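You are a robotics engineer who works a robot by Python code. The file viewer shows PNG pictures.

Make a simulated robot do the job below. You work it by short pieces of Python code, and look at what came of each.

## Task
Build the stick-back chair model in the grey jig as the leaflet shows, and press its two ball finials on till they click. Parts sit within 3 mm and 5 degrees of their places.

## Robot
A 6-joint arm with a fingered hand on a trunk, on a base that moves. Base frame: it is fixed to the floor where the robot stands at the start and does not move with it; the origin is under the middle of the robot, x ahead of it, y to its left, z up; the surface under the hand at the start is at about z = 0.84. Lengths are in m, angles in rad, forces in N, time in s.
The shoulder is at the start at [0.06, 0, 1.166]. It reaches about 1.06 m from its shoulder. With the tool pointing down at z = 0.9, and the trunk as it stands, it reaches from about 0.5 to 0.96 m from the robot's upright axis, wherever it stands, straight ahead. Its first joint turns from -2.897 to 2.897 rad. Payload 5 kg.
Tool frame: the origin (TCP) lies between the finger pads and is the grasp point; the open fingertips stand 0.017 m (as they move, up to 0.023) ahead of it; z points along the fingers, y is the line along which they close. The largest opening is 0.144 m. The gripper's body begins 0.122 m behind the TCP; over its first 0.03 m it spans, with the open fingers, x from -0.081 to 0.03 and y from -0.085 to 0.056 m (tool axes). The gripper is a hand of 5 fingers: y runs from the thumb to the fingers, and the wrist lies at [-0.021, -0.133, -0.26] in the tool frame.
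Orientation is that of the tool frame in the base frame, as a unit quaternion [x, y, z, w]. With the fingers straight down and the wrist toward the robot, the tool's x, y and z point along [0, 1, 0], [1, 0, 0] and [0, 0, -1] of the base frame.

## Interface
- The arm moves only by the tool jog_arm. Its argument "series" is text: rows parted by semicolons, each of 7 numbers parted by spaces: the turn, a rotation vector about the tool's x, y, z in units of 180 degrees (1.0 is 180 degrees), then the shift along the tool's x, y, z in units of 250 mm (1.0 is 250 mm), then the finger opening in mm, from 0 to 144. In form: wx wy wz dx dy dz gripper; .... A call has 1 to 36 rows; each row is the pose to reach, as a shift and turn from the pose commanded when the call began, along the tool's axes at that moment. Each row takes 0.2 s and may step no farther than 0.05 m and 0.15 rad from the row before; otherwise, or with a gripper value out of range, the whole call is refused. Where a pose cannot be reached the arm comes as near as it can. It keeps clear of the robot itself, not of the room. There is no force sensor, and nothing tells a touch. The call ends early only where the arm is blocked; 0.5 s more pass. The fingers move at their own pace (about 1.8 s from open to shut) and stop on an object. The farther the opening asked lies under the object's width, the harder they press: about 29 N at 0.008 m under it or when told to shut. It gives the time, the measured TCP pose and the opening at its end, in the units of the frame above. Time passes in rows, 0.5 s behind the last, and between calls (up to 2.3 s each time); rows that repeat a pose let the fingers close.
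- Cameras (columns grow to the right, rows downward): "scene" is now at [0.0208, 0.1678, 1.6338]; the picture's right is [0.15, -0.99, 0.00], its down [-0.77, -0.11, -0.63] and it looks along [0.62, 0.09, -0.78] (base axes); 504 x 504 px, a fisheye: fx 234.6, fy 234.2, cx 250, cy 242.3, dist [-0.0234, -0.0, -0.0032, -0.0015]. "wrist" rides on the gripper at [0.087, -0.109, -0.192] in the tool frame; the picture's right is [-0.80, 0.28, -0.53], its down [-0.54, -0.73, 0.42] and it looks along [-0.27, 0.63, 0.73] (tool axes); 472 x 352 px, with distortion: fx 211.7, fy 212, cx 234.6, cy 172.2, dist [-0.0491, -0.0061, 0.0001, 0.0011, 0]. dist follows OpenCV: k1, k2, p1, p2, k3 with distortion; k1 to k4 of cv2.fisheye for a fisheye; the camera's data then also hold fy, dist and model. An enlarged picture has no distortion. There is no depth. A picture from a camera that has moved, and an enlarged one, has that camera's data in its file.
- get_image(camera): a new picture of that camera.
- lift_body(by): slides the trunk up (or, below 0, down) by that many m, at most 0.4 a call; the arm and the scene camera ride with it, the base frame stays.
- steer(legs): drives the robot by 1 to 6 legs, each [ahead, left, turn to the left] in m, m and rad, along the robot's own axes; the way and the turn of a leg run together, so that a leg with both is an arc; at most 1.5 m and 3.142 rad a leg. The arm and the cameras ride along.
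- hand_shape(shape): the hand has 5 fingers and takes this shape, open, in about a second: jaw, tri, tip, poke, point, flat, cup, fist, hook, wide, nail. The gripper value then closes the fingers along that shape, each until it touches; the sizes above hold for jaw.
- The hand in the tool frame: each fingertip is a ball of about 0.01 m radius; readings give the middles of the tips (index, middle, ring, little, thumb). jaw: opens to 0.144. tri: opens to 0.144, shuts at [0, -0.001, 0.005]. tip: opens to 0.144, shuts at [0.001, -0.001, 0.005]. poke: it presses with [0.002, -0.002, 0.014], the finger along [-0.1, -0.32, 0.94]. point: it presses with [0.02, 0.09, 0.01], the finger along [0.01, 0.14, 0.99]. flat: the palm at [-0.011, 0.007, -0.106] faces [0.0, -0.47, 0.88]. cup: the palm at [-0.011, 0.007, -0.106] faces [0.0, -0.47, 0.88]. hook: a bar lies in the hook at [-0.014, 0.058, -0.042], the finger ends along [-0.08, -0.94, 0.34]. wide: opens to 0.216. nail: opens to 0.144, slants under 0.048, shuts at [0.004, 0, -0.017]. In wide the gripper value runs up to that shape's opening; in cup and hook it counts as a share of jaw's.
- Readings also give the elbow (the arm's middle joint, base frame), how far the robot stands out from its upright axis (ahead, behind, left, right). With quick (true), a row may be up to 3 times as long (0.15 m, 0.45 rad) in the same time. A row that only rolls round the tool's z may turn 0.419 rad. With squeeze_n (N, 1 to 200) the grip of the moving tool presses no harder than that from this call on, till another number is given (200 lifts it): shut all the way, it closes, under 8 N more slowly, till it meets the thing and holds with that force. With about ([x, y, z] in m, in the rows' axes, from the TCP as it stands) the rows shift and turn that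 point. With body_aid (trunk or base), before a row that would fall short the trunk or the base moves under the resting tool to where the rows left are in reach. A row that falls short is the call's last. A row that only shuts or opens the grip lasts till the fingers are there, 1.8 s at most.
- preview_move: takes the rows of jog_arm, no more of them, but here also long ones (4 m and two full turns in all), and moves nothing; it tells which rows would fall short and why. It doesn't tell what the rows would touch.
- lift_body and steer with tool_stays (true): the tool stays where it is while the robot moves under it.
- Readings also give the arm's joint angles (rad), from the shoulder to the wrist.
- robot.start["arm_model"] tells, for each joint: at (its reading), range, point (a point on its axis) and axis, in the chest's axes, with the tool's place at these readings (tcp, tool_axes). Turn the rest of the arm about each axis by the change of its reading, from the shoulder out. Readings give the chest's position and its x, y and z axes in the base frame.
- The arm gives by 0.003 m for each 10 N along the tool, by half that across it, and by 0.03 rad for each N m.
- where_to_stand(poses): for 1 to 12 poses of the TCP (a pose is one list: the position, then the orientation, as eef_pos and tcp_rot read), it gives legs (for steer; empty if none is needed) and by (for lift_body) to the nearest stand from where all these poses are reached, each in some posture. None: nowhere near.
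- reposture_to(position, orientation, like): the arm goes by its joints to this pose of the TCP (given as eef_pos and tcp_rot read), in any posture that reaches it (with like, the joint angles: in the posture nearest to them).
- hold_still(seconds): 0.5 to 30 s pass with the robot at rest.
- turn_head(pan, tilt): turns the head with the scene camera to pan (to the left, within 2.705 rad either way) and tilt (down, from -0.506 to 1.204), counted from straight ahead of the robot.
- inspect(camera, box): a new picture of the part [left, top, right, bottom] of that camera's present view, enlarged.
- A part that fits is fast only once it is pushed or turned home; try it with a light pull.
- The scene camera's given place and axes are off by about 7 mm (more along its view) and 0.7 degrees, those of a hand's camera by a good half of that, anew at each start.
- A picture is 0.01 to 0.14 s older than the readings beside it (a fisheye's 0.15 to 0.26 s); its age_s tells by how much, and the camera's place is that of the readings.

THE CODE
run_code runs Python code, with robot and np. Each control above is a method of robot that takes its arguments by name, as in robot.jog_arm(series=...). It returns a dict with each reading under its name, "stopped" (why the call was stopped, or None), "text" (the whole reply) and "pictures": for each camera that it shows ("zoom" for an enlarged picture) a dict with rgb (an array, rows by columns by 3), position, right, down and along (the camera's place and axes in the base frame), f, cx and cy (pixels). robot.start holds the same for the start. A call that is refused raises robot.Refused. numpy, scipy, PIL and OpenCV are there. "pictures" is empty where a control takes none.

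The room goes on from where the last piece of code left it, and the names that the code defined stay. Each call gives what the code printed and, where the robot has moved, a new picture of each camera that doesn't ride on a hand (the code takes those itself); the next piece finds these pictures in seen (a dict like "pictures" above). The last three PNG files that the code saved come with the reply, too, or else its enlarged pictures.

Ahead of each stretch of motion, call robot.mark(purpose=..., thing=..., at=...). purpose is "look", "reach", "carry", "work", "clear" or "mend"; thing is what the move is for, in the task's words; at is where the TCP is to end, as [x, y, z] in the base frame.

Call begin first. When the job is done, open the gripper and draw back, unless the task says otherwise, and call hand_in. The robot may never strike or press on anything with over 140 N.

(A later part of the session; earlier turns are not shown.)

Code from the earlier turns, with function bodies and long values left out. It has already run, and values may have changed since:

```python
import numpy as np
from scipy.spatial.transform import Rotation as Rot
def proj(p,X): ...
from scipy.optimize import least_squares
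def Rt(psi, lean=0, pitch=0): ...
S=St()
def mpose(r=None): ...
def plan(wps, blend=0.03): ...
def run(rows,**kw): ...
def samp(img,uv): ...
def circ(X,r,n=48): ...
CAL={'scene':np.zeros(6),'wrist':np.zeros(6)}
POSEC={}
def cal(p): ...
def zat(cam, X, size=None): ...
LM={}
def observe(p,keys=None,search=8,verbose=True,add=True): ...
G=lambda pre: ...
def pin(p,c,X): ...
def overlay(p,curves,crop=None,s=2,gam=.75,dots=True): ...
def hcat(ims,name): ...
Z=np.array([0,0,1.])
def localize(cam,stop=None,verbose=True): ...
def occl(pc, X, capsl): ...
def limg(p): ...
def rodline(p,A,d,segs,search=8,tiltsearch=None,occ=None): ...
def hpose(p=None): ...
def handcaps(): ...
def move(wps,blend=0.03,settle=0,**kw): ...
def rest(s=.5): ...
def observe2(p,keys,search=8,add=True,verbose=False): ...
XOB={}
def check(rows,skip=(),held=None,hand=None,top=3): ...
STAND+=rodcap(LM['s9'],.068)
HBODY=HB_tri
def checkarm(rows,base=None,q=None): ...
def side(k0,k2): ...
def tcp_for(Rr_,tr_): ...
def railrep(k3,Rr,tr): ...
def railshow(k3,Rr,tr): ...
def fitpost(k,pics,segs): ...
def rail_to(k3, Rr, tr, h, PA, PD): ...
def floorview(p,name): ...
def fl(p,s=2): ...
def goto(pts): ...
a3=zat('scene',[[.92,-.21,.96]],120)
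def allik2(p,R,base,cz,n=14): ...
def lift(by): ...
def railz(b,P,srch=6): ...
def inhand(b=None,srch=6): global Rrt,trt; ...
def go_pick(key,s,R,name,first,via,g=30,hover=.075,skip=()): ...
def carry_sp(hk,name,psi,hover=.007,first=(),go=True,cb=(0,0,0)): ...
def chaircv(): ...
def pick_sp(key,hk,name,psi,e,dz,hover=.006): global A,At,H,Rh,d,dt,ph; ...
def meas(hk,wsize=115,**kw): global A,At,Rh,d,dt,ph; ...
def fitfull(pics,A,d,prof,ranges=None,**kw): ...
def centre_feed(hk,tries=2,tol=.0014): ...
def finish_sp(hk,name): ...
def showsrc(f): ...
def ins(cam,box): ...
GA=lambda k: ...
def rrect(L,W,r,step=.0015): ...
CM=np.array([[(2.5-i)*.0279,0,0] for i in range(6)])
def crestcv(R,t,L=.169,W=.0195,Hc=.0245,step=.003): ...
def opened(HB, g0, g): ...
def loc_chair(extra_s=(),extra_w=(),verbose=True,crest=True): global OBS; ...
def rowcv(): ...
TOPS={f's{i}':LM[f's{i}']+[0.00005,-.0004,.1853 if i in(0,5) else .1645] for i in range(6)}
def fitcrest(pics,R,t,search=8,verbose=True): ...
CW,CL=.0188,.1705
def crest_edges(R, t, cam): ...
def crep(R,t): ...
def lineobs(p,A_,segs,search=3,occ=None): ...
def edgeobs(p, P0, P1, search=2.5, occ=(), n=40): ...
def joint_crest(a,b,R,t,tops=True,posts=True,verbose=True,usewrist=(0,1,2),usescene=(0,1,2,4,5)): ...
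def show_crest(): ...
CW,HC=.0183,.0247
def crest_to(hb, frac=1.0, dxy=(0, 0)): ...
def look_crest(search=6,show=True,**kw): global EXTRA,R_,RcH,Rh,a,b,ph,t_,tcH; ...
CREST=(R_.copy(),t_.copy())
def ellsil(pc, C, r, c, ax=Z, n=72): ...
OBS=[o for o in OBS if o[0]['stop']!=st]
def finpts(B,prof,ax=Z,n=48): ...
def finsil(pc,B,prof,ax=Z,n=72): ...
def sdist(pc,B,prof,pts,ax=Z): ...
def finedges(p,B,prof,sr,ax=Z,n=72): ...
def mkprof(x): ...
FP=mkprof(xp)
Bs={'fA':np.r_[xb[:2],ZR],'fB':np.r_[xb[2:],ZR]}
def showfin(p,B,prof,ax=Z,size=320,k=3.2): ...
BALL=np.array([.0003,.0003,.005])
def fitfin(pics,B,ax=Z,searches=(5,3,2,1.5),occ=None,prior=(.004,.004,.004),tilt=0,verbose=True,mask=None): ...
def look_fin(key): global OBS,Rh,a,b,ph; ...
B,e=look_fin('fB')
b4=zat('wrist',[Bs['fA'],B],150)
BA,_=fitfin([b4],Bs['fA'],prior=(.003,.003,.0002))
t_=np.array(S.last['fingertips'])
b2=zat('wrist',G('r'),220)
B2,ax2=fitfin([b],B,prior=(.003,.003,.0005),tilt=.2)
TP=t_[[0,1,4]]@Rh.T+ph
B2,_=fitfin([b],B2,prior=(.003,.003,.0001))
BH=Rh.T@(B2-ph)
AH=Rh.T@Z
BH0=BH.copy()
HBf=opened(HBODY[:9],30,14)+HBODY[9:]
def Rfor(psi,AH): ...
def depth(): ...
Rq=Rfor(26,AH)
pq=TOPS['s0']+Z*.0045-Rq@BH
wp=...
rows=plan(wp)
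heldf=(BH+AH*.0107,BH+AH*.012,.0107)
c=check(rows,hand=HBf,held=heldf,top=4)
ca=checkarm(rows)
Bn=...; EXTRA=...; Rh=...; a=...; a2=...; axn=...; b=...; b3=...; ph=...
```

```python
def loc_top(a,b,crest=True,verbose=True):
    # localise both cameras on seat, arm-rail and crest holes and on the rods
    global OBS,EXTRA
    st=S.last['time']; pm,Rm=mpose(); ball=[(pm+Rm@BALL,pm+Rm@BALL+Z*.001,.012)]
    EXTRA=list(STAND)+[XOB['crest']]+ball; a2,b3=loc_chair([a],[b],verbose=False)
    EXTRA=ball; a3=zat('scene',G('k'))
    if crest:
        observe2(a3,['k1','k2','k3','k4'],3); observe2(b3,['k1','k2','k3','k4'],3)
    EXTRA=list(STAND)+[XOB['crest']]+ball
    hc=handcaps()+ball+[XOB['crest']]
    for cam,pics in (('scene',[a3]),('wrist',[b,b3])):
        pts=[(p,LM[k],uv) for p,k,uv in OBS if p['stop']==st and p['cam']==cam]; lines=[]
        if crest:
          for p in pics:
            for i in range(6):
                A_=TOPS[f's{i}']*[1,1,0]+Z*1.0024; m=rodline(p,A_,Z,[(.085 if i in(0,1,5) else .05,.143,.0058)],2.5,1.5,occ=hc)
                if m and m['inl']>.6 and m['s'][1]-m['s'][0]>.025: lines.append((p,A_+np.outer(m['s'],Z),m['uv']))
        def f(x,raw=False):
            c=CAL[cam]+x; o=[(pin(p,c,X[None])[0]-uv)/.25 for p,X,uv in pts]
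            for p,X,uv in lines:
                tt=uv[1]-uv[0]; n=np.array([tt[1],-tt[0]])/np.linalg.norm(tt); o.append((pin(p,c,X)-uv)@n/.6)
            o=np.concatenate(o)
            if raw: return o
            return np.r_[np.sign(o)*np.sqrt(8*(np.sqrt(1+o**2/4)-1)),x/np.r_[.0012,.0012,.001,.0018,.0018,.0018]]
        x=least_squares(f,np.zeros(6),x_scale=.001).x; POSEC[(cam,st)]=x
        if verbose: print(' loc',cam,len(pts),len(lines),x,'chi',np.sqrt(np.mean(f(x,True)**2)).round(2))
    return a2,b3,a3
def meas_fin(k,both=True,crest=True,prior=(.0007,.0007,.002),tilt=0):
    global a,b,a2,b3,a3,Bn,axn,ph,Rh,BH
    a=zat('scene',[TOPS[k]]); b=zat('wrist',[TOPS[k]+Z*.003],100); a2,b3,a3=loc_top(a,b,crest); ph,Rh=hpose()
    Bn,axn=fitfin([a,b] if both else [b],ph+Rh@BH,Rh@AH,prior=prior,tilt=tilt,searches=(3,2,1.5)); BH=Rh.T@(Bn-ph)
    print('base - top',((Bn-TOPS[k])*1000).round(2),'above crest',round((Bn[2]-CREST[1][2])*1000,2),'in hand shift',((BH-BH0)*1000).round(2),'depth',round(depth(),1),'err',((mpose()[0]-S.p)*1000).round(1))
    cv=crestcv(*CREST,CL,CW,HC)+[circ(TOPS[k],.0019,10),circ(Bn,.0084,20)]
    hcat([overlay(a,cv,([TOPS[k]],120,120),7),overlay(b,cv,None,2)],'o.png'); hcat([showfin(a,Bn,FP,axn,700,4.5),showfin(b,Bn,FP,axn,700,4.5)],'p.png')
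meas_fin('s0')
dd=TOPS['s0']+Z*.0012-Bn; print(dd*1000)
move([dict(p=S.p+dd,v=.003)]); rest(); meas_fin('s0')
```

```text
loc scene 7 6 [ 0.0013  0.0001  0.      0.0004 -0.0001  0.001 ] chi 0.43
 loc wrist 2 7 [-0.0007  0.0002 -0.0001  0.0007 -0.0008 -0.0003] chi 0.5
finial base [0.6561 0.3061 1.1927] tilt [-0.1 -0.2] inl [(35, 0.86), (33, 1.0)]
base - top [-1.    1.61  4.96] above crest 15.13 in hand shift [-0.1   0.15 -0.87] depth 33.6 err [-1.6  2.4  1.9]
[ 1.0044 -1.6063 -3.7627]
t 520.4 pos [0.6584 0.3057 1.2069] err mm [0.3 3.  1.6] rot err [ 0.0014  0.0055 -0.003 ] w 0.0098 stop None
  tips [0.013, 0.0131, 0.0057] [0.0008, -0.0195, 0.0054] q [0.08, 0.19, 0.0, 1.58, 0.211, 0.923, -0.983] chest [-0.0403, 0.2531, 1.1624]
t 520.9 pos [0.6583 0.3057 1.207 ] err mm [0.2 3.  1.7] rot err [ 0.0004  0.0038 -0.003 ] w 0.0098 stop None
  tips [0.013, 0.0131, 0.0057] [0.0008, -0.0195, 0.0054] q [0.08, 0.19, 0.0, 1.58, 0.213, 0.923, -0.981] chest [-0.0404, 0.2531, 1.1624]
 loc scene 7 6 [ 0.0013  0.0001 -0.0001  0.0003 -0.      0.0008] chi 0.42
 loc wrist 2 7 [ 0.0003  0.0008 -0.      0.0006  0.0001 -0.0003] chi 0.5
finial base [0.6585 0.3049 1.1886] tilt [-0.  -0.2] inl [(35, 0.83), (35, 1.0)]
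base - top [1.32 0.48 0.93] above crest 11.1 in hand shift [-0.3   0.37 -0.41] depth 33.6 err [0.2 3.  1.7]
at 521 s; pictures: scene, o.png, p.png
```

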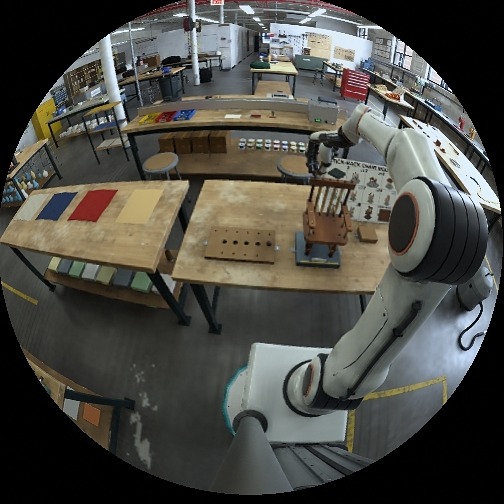

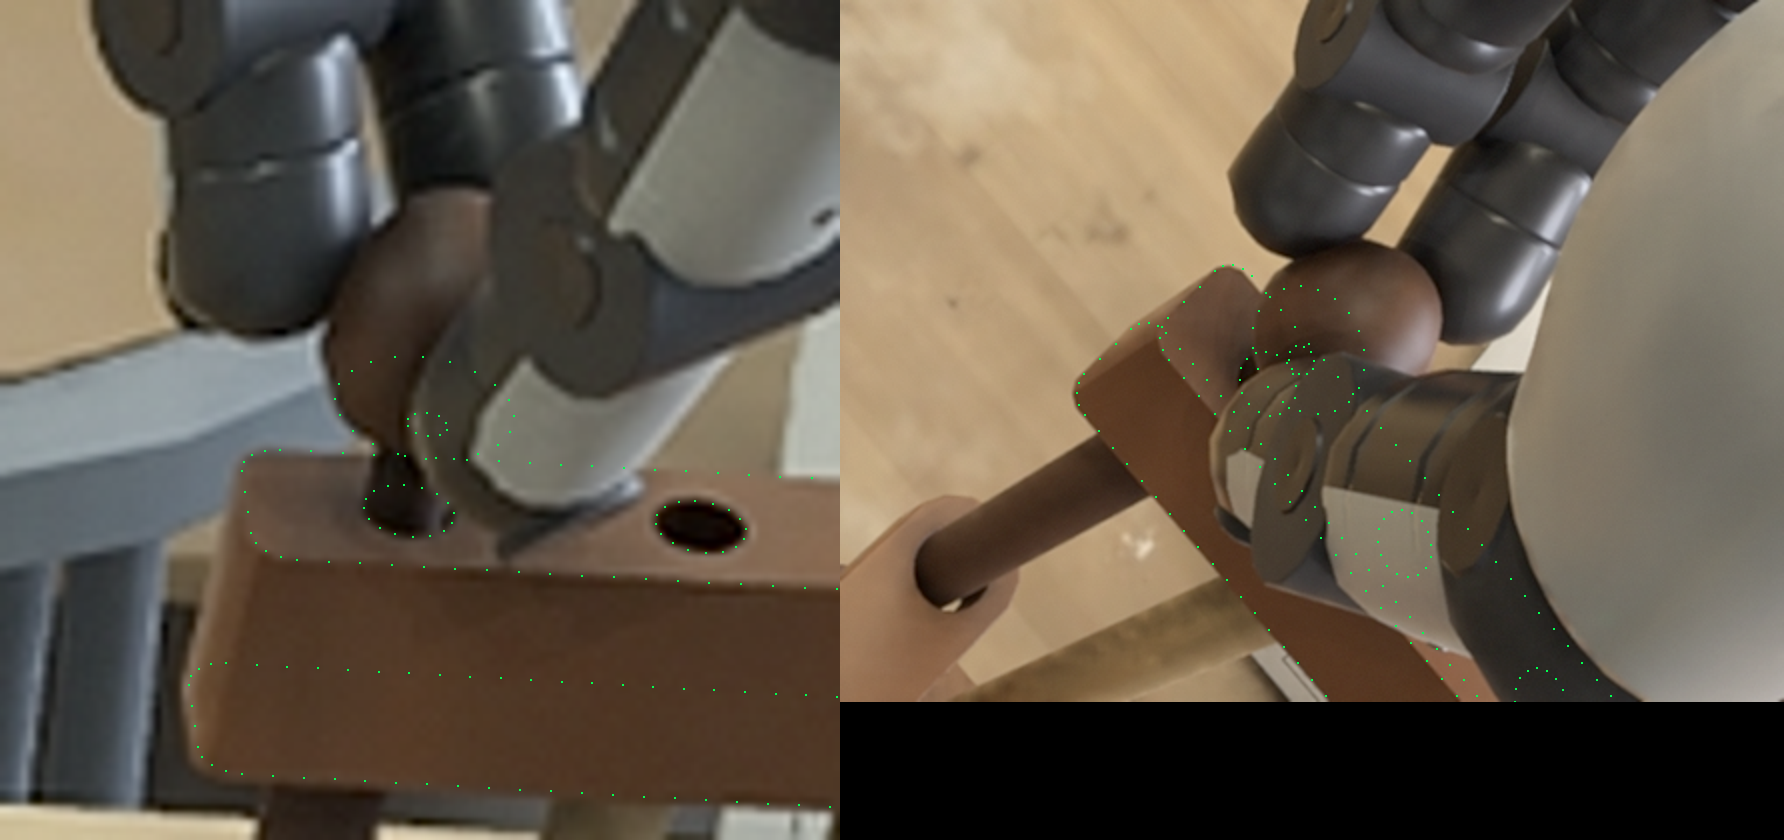

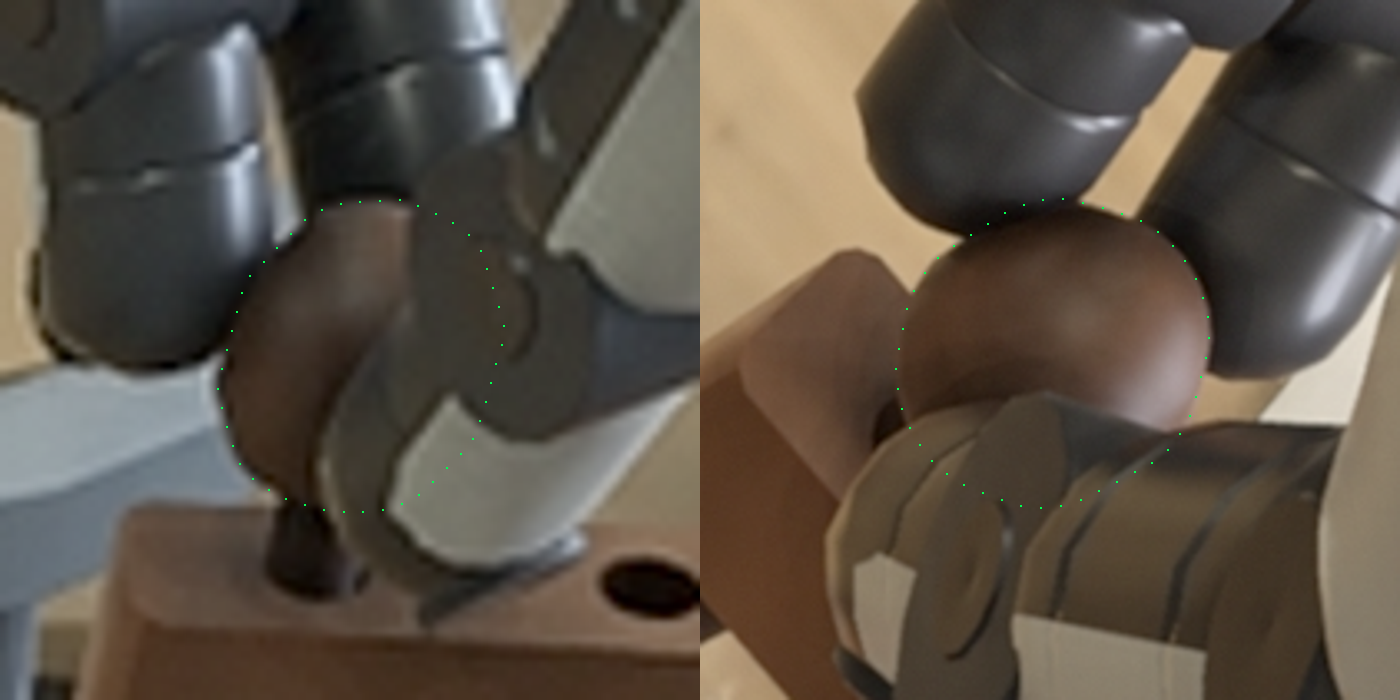

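```python
off=(TOPS['s0']-Bn)*[1,1,0]; p0=S.p.copy()
run([(p0+off*.7-Z*.0012,S.R,0),(p0+off*.7-Z*.004,S.R,0),(p0+off*.7-Z*.0065,S.R,0)]); rest(); meas_fin('s0')
```

```text
t 521.9 pos [0.6581 0.3039 1.1995] err mm [0.9 1.5 0.7] rot err [ 0.0004  0.0038 -0.003 ] w 0.0098 stop None
  tips [0.013, 0.0131, 0.0057] [0.0008, -0.0195, 0.0054] q [0.084, 0.192, 0.0, 1.595, 0.227, 0.906, -0.991] chest [-0.0404, 0.2531, 1.1624]
t 522.4 pos [0.658  0.3038 1.1995] err mm [0.8 1.4 0.7] rot err [ 0.0004  0.0038 -0.003 ] w 0.0098 stop None
  tips [0.013, 0.0131, 0.0057] [0.0008, -0.0195, 0.0054] q [0.084, 0.192, 0.0, 1.595, 0.227, 0.906, -0.991] chest [-0.0404, 0.2531, 1.1624]
 loc scene 6 6 [ 0.0012  0.0003  0.0006  0.0002  0.0002 -0.0001] chi 0.37
 loc wrist 2 7 [-0.0001  0.0012 -0.0012 -0.0012  0.0003 -0.0016] chi 0.77
finial base [0.6584 0.3038 1.1812] tilt [-0.  -0.2] inl [(36, 0.64), (32, 1.0)]
base - top [ 1.24 -0.7  -6.46] above crest 3.7 in hand shift [-0.53  0.58  0.19] depth 33.6 err [0.8 1.4 0.7]
at 522 s; pictures: scene, o.png, p.png
```

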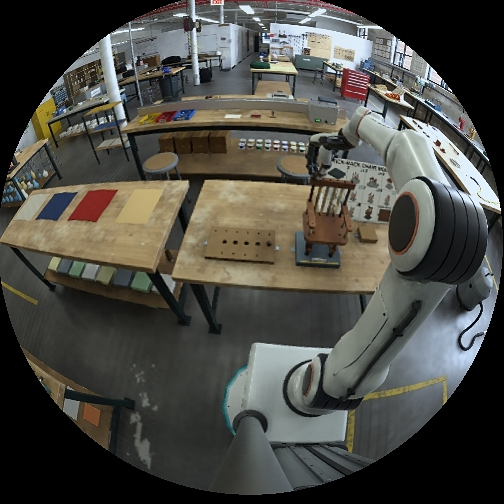

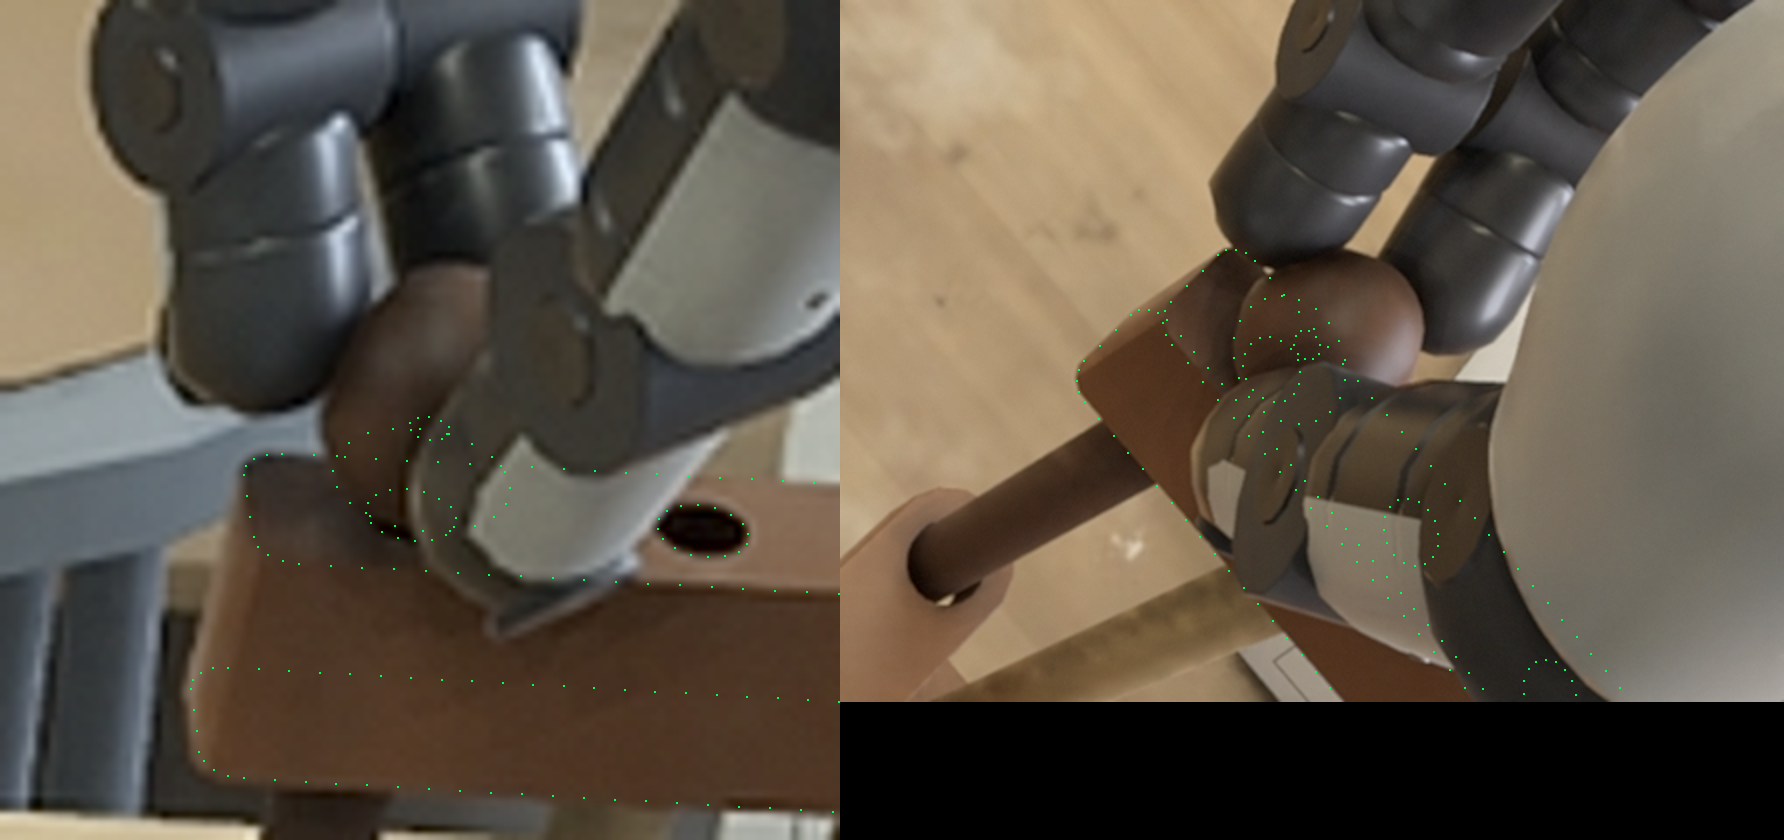

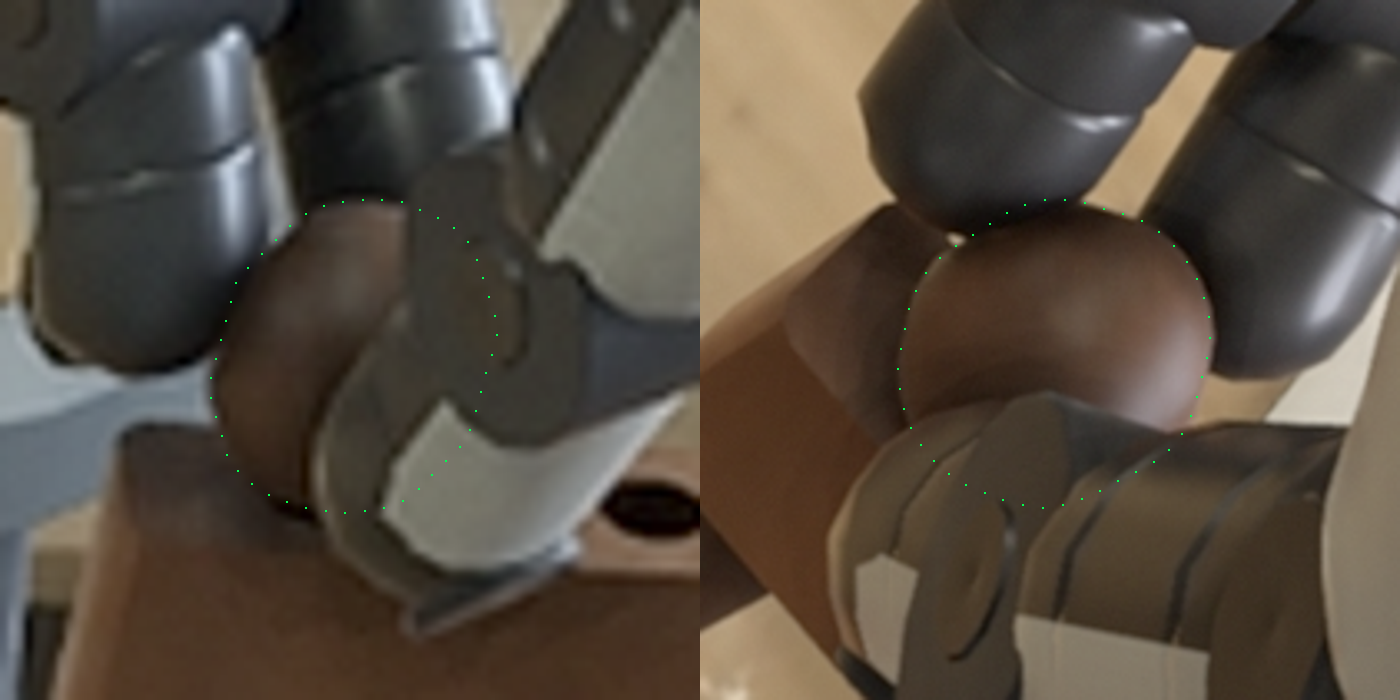

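```python
robot.mark(purpose='work',thing='first ball finial',at=list(S.p-Z*.006))
p0=S.p.copy(); lat=np.array([-.0006,.0003,0])
run([(p0,S.R,0),(p0+lat-Z*.002,S.R,0),(p0+lat-Z*.004,S.R,0),(p0+lat-Z*.006,S.R,0)],squeeze_n=14); rest(); meas_fin('s0',crest=False)
hcat([overlay(a2,chaircv(),None,2),overlay(a3,crestcv(*CREST,CL,CW,HC),([CREST[1]],300,200),3)],'q.png')
```

```text
t 523.4 pos [0.657  0.3053 1.1966] err mm [0.4 2.6 3.8] rot err [ 0.0004  0.0038 -0.003 ] w 0.0097 stop None
  tips [0.0126, 0.0131, 0.0045] [0.0003, -0.0179, 0.0036] q [0.082, 0.192, 0.0, 1.604, 0.234, 0.895, -0.993] chest [-0.0405, 0.2531, 1.1625]
t 523.9 pos [0.6569 0.3052 1.1962] err mm [0.3 2.5 3.4] rot err [-0.0007  0.0021 -0.003 ] w 0.0097 stop None
  tips [0.0126, 0.0131, 0.0045] [0.0003, -0.0179, 0.0036] q [0.082, 0.192, 0.0, 1.604, 0.234, 0.894, -0.993] chest [-0.0405, 0.2531, 1.1624]
 loc scene 3 0 [ 0.001   0.0002  0.0002 -0.0003  0.0006 -0.0008] chi 0.65
 loc wrist 2 0 [-0.0001  0.0005 -0.0003 -0.0001 -0.0005 -0.0012] chi 0.64
finial base [0.6589 0.3043 1.1778] tilt [ 0.  -0.1] inl [(35, 0.66), (25, 1.0)]
base - top [ 1.7  -0.18 -9.94] above crest 0.22 in hand shift [-0.46  1.03 -0.93] depth 32.0 err [0.3 2.5 3.4]
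at 524 s; pictures: scene, o.png, p.png, q.png
```

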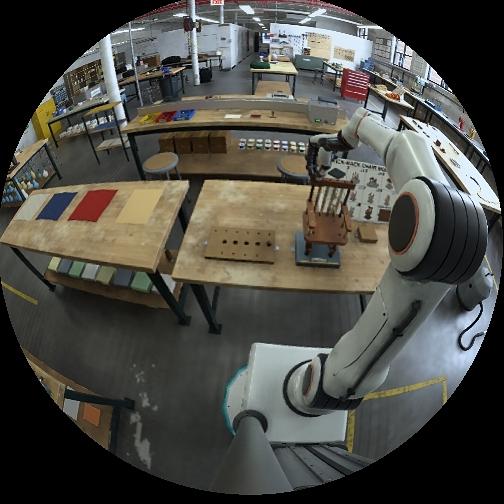

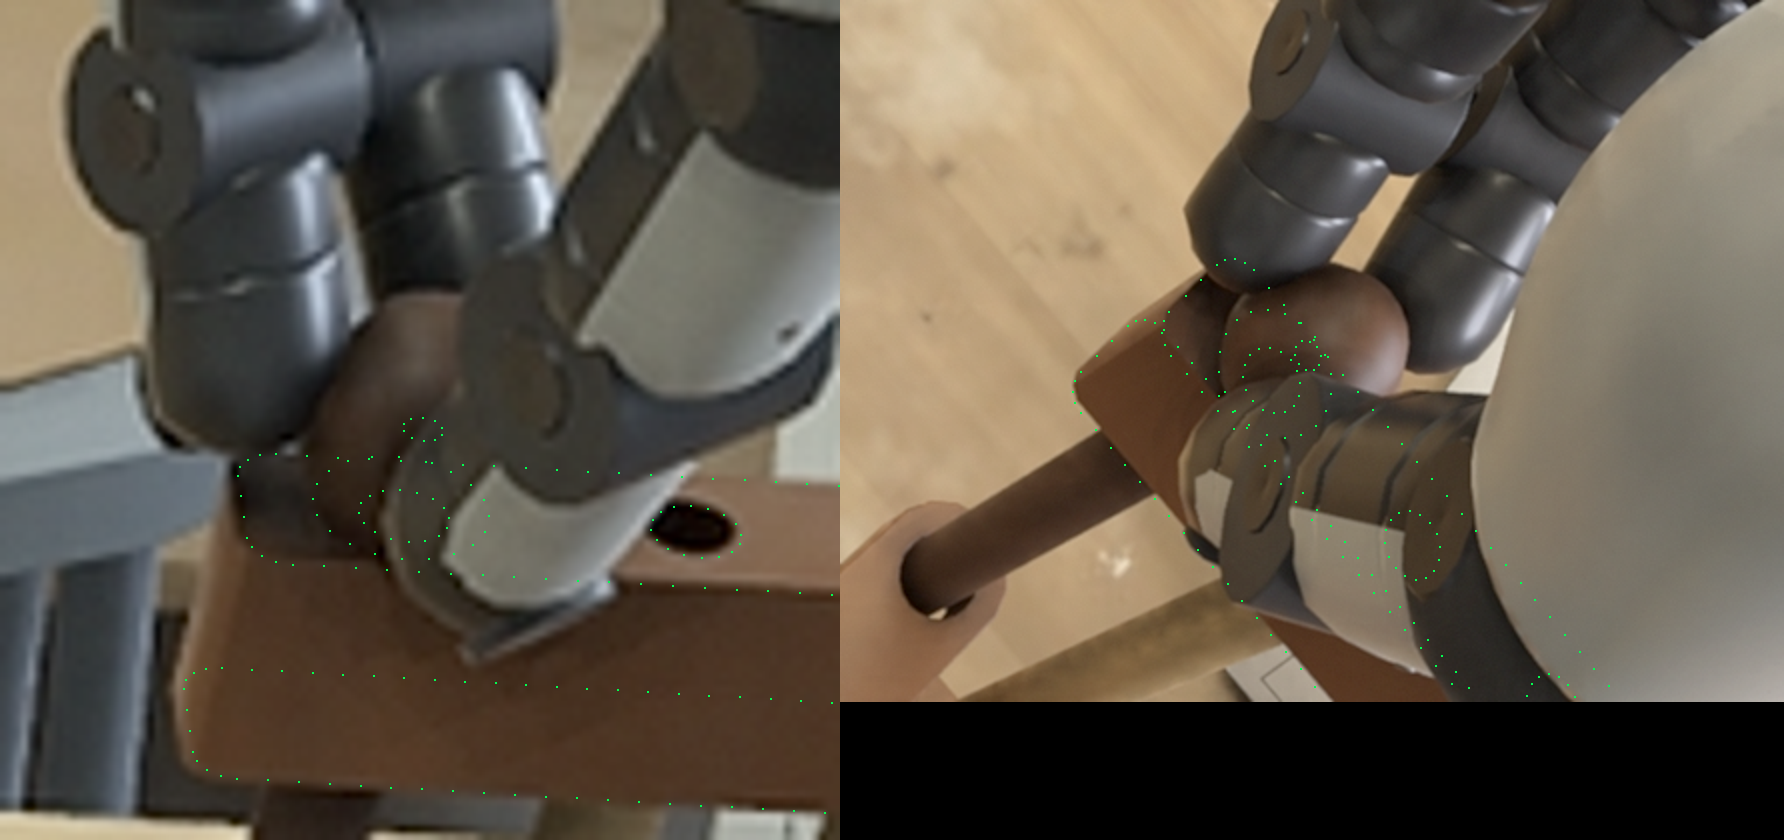

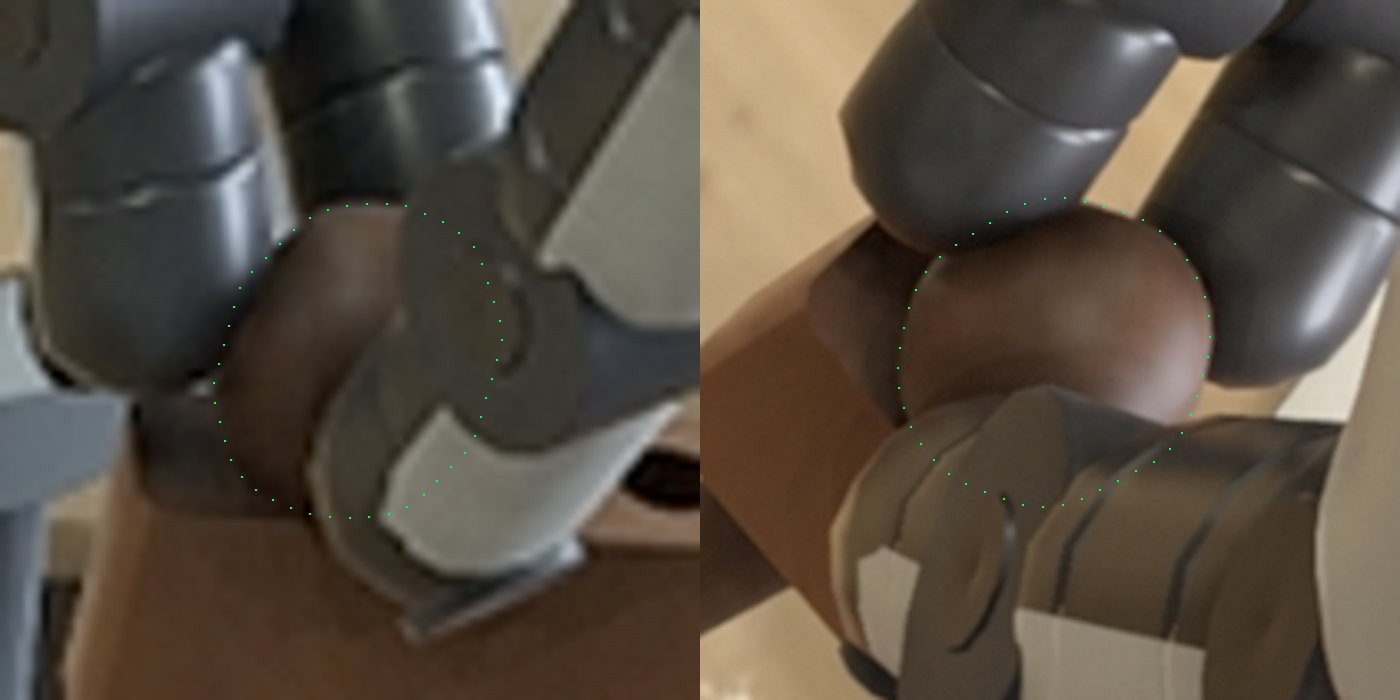

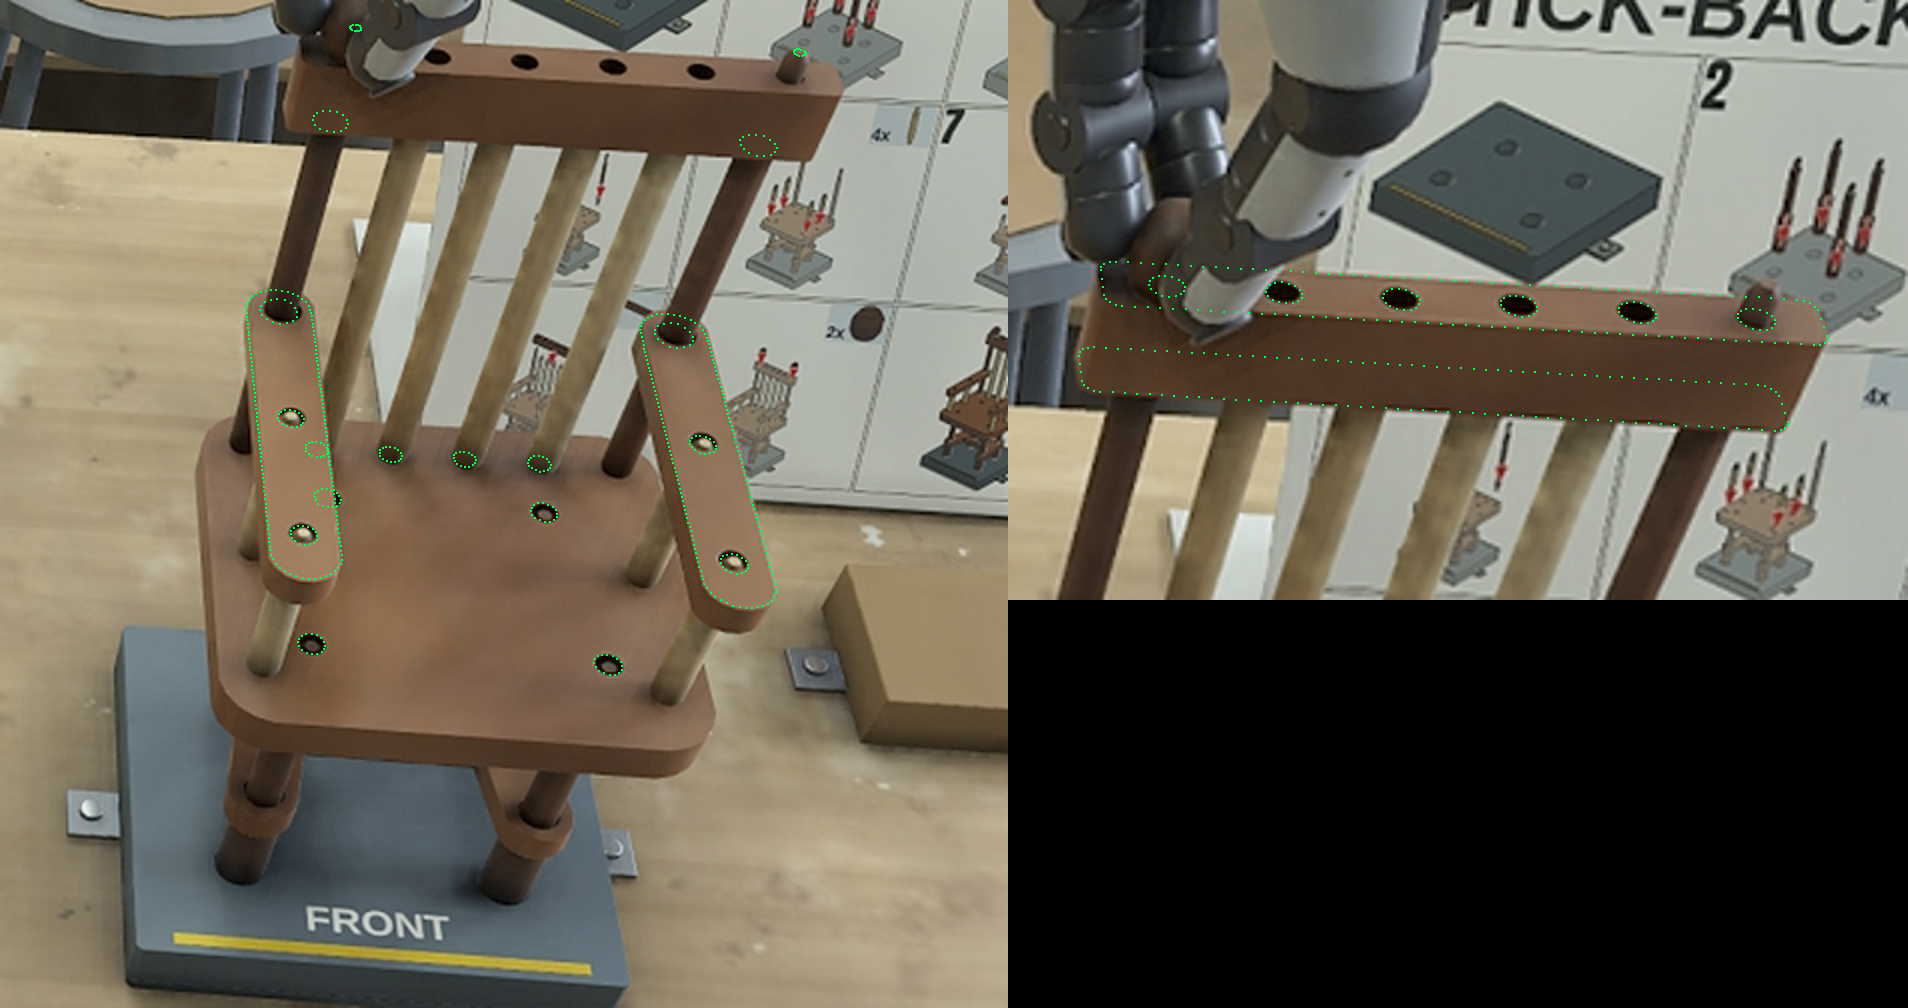

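```python
def crest_shift(p,end,occ):
    # xy shift of the crest (height fixed) from its outline near one end, in one picture
    R,t=CREST; pc=cal(p); img=limg(p); o3=rrect(CL,CW,.004,.0006); T3=np.roll(o3,-1,0)-np.roll(o3,1,0); N3=np.c_[T3[:,1],-T3[:,0],0*T3[:,0]]; N3/=np.linalg.norm(N3,axis=1)[:,None]
    near=np.abs(o3[:,0]-CM[end,0])<.06; face=((pc['position']-(o3@R.T+t))*(N3@R.T)).sum(1)>0
    P=np.r_[o3[near],o3[near&face]-Z*.0251]; T=np.r_[T3[near],T3[near&face]]; sh=np.zeros(2); Hh,W=img.shape[:2]
    for sr in (6,3,2,1.5):
        X=P@R.T+t+np.r_[sh,0]; uv=proj(pc,X); tt=proj(pc,X+T@R.T*.1)-uv; n=np.c_[tt[:,1],-tt[:,0]]; n/=np.linalg.norm(n,axis=1)[:,None]
        ok=(uv.min(1)>8)&(uv[:,0]<W-9)&(uv[:,1]<Hh-9)&~occl(pc,X,occ); o=np.arange(-sr-1,sr+1.01,.25)
        g=np.linalg.norm(np.gradient(samp(img,uv[ok][:,None]+o[None,:,None]*n[ok][:,None]),axis=1),axis=2)*4; k=g.argmax(1); mx=g.max(1); ww=np.clip(g-.7*mx[:,None],0,None)*(np.abs(o[None]-o[k][:,None])<1.3); off=(ww*o).sum(1)/(ww.sum(1)+1e-9)
        J=np.stack([((proj(pc,X[ok]+np.eye(3)[i]*1e-5)-uv[ok])*n[ok]).sum(1)/1e-5 for i in range(2)],1); w0=np.clip(mx/10,0,1); w=w0.copy()
        for _ in range(8): x=np.linalg.lstsq(J*w[:,None],off*w,rcond=None)[0]; res=off-J@x; w=w0/(1+(res/max(.5,sr/4))**2)
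        sh+=x
    return sh,int(ok.sum()),round(float((np.abs(res)<.7).mean()),2)
def gap(k,pics,z0=.001):
    end=int(k[1]); R,t=CREST; Hc=CM[end]@R.T+t; out=[]
    oc=[(c_[0],c_[1],c_[2]+.002) for c_ in handcaps()]+[(Hc+Z*.006,Hc+Z*.015,.012)]
    for p in pics:
        sh,n,inl=crest_shift(p,end,oc); H0=Hc+np.r_[sh,0]; v=(H0-cal(p)['position'])*[1,1,0]; v/=np.linalg.norm(v)
        Bq,_=fitfin([p],H0+Z*z0,Z,prior=(.002,.002,.004),searches=(4,2,1.5),verbose=False)
        r=Bq+Z*.011-cal(p)['position']; s=((H0-Bq)@v)/(r@v); Bq=Bq+r*s
        print(p['cam'],'crest shift',(sh*1000).round(2),n,inl,'gap mm',round((Bq[2]-H0[2])*1000,2),'side mm',round(float(np.cross(v,Bq-H0)[2]*1000),2)); out.append(Bq)
    return out
g_=gap('s0',[a,b])
hcat([showfin(a,g_[0],FP,Z,700,4.5),showfin(b,g_[1],FP,Z,700,4.5)],'p.png')
```

```text
scene crest shift [0.33 1.26] 265 0.95 gap mm 0.68 side mm -0.67
wrist crest shift [0.78 0.52] 65 0.86 gap mm 0.58 side mm -0.21
at 524 s; pictures: p.png
```

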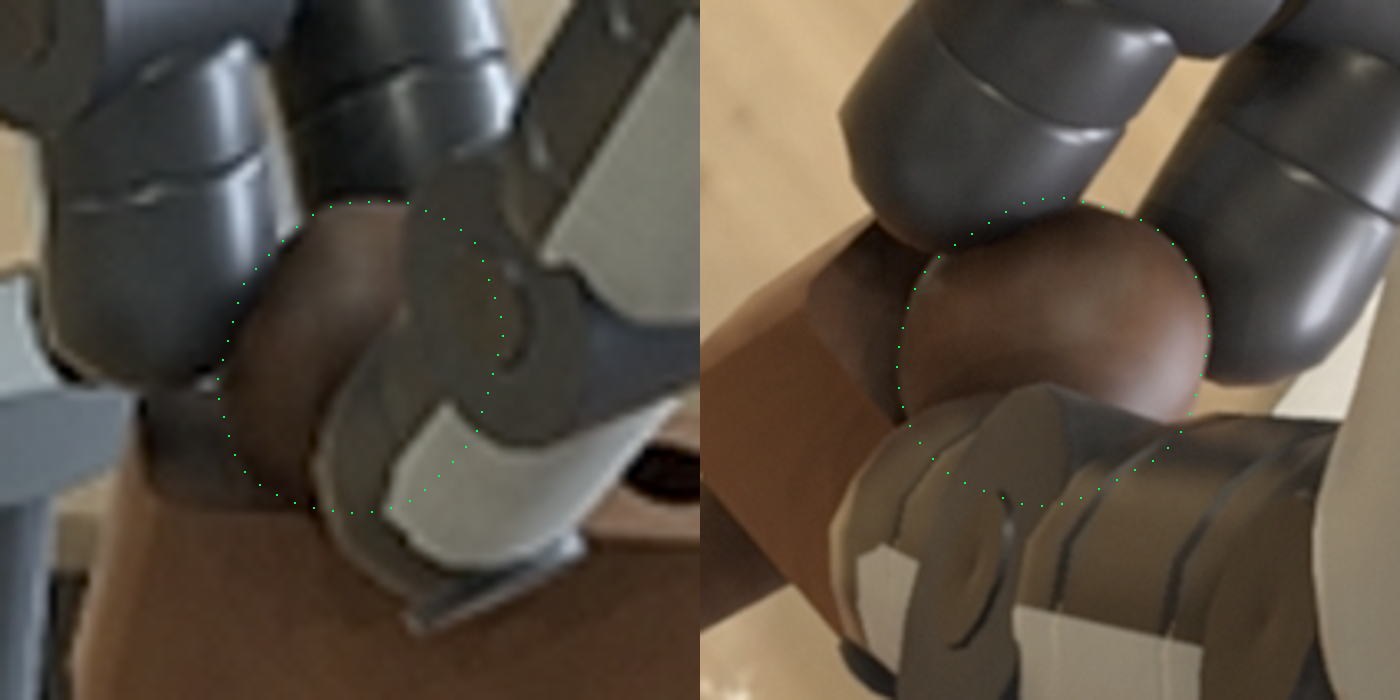

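```python
p0=S.p.copy(); lat=np.array([-.0005,-.0003,0])
run([(p0,S.R,0),(p0+lat*.5-Z*.0023,S.R,0),(p0+lat-Z*.0046,S.R,0)],squeeze_n=24); rest(); meas_fin('s0',crest=False); g_=gap('s0',[a,b])
hcat([overlay(a2,chaircv(),None,2),overlay(a3,crestcv(*CREST,CL,CW,HC),([CREST[1]],300,200),3)],'q.png')
```

```text
t 524.9 pos [0.6571 0.3052 1.1936] err mm [1.  2.8 5.4] rot err [-0.     -0.0006 -0.0048] w 0.0091 stop None
  tips [0.0126, 0.0131, 0.0045] [-0.0004, -0.0167, 0.0037] q [0.084, 0.19, 0.0, 1.613, 0.244, 0.883, -0.997] chest [-0.0409, 0.2531, 1.1625]
t 525.4 pos [0.6571 0.3051 1.1936] err mm [1.  2.7 5.4] rot err [-0.     -0.0006 -0.0048] w 0.0091 stop None
  tips [0.0126, 0.0131, 0.0045] [-0.0004, -0.0167, 0.0037] q [0.084, 0.19, 0.0, 1.613, 0.243, 0.883, -0.997] chest [-0.0409, 0.2531, 1.1624]
 loc scene 3 0 [-0.0003  0.0018  0.     -0.0012  0.0004  0.0028] chi 5.46
 loc wrist 2 0 [-0.0009  0.0005  0.0001 -0.0008 -0.0004  0.0015] chi 0.74
finial base [0.6588 0.3034 1.1754] tilt [-0.3 -0.2] inl [(33, 0.42), (23, 0.87)]
base - top [  1.63  -1.04 -12.33] above crest -2.17 in hand shift [-1.19  1.59 -0.76] depth 30.8 err [1.  2.7 5.4]
scene crest shift [-3.3   4.42] 266 0.36 gap mm 2.35 side mm -1.3
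wrist crest shift [-0.4   0.59] 69 0.55 gap mm -0.2 side mm -0.78
at 525 s; pictures: scene, o.png, p.png, q.png
```

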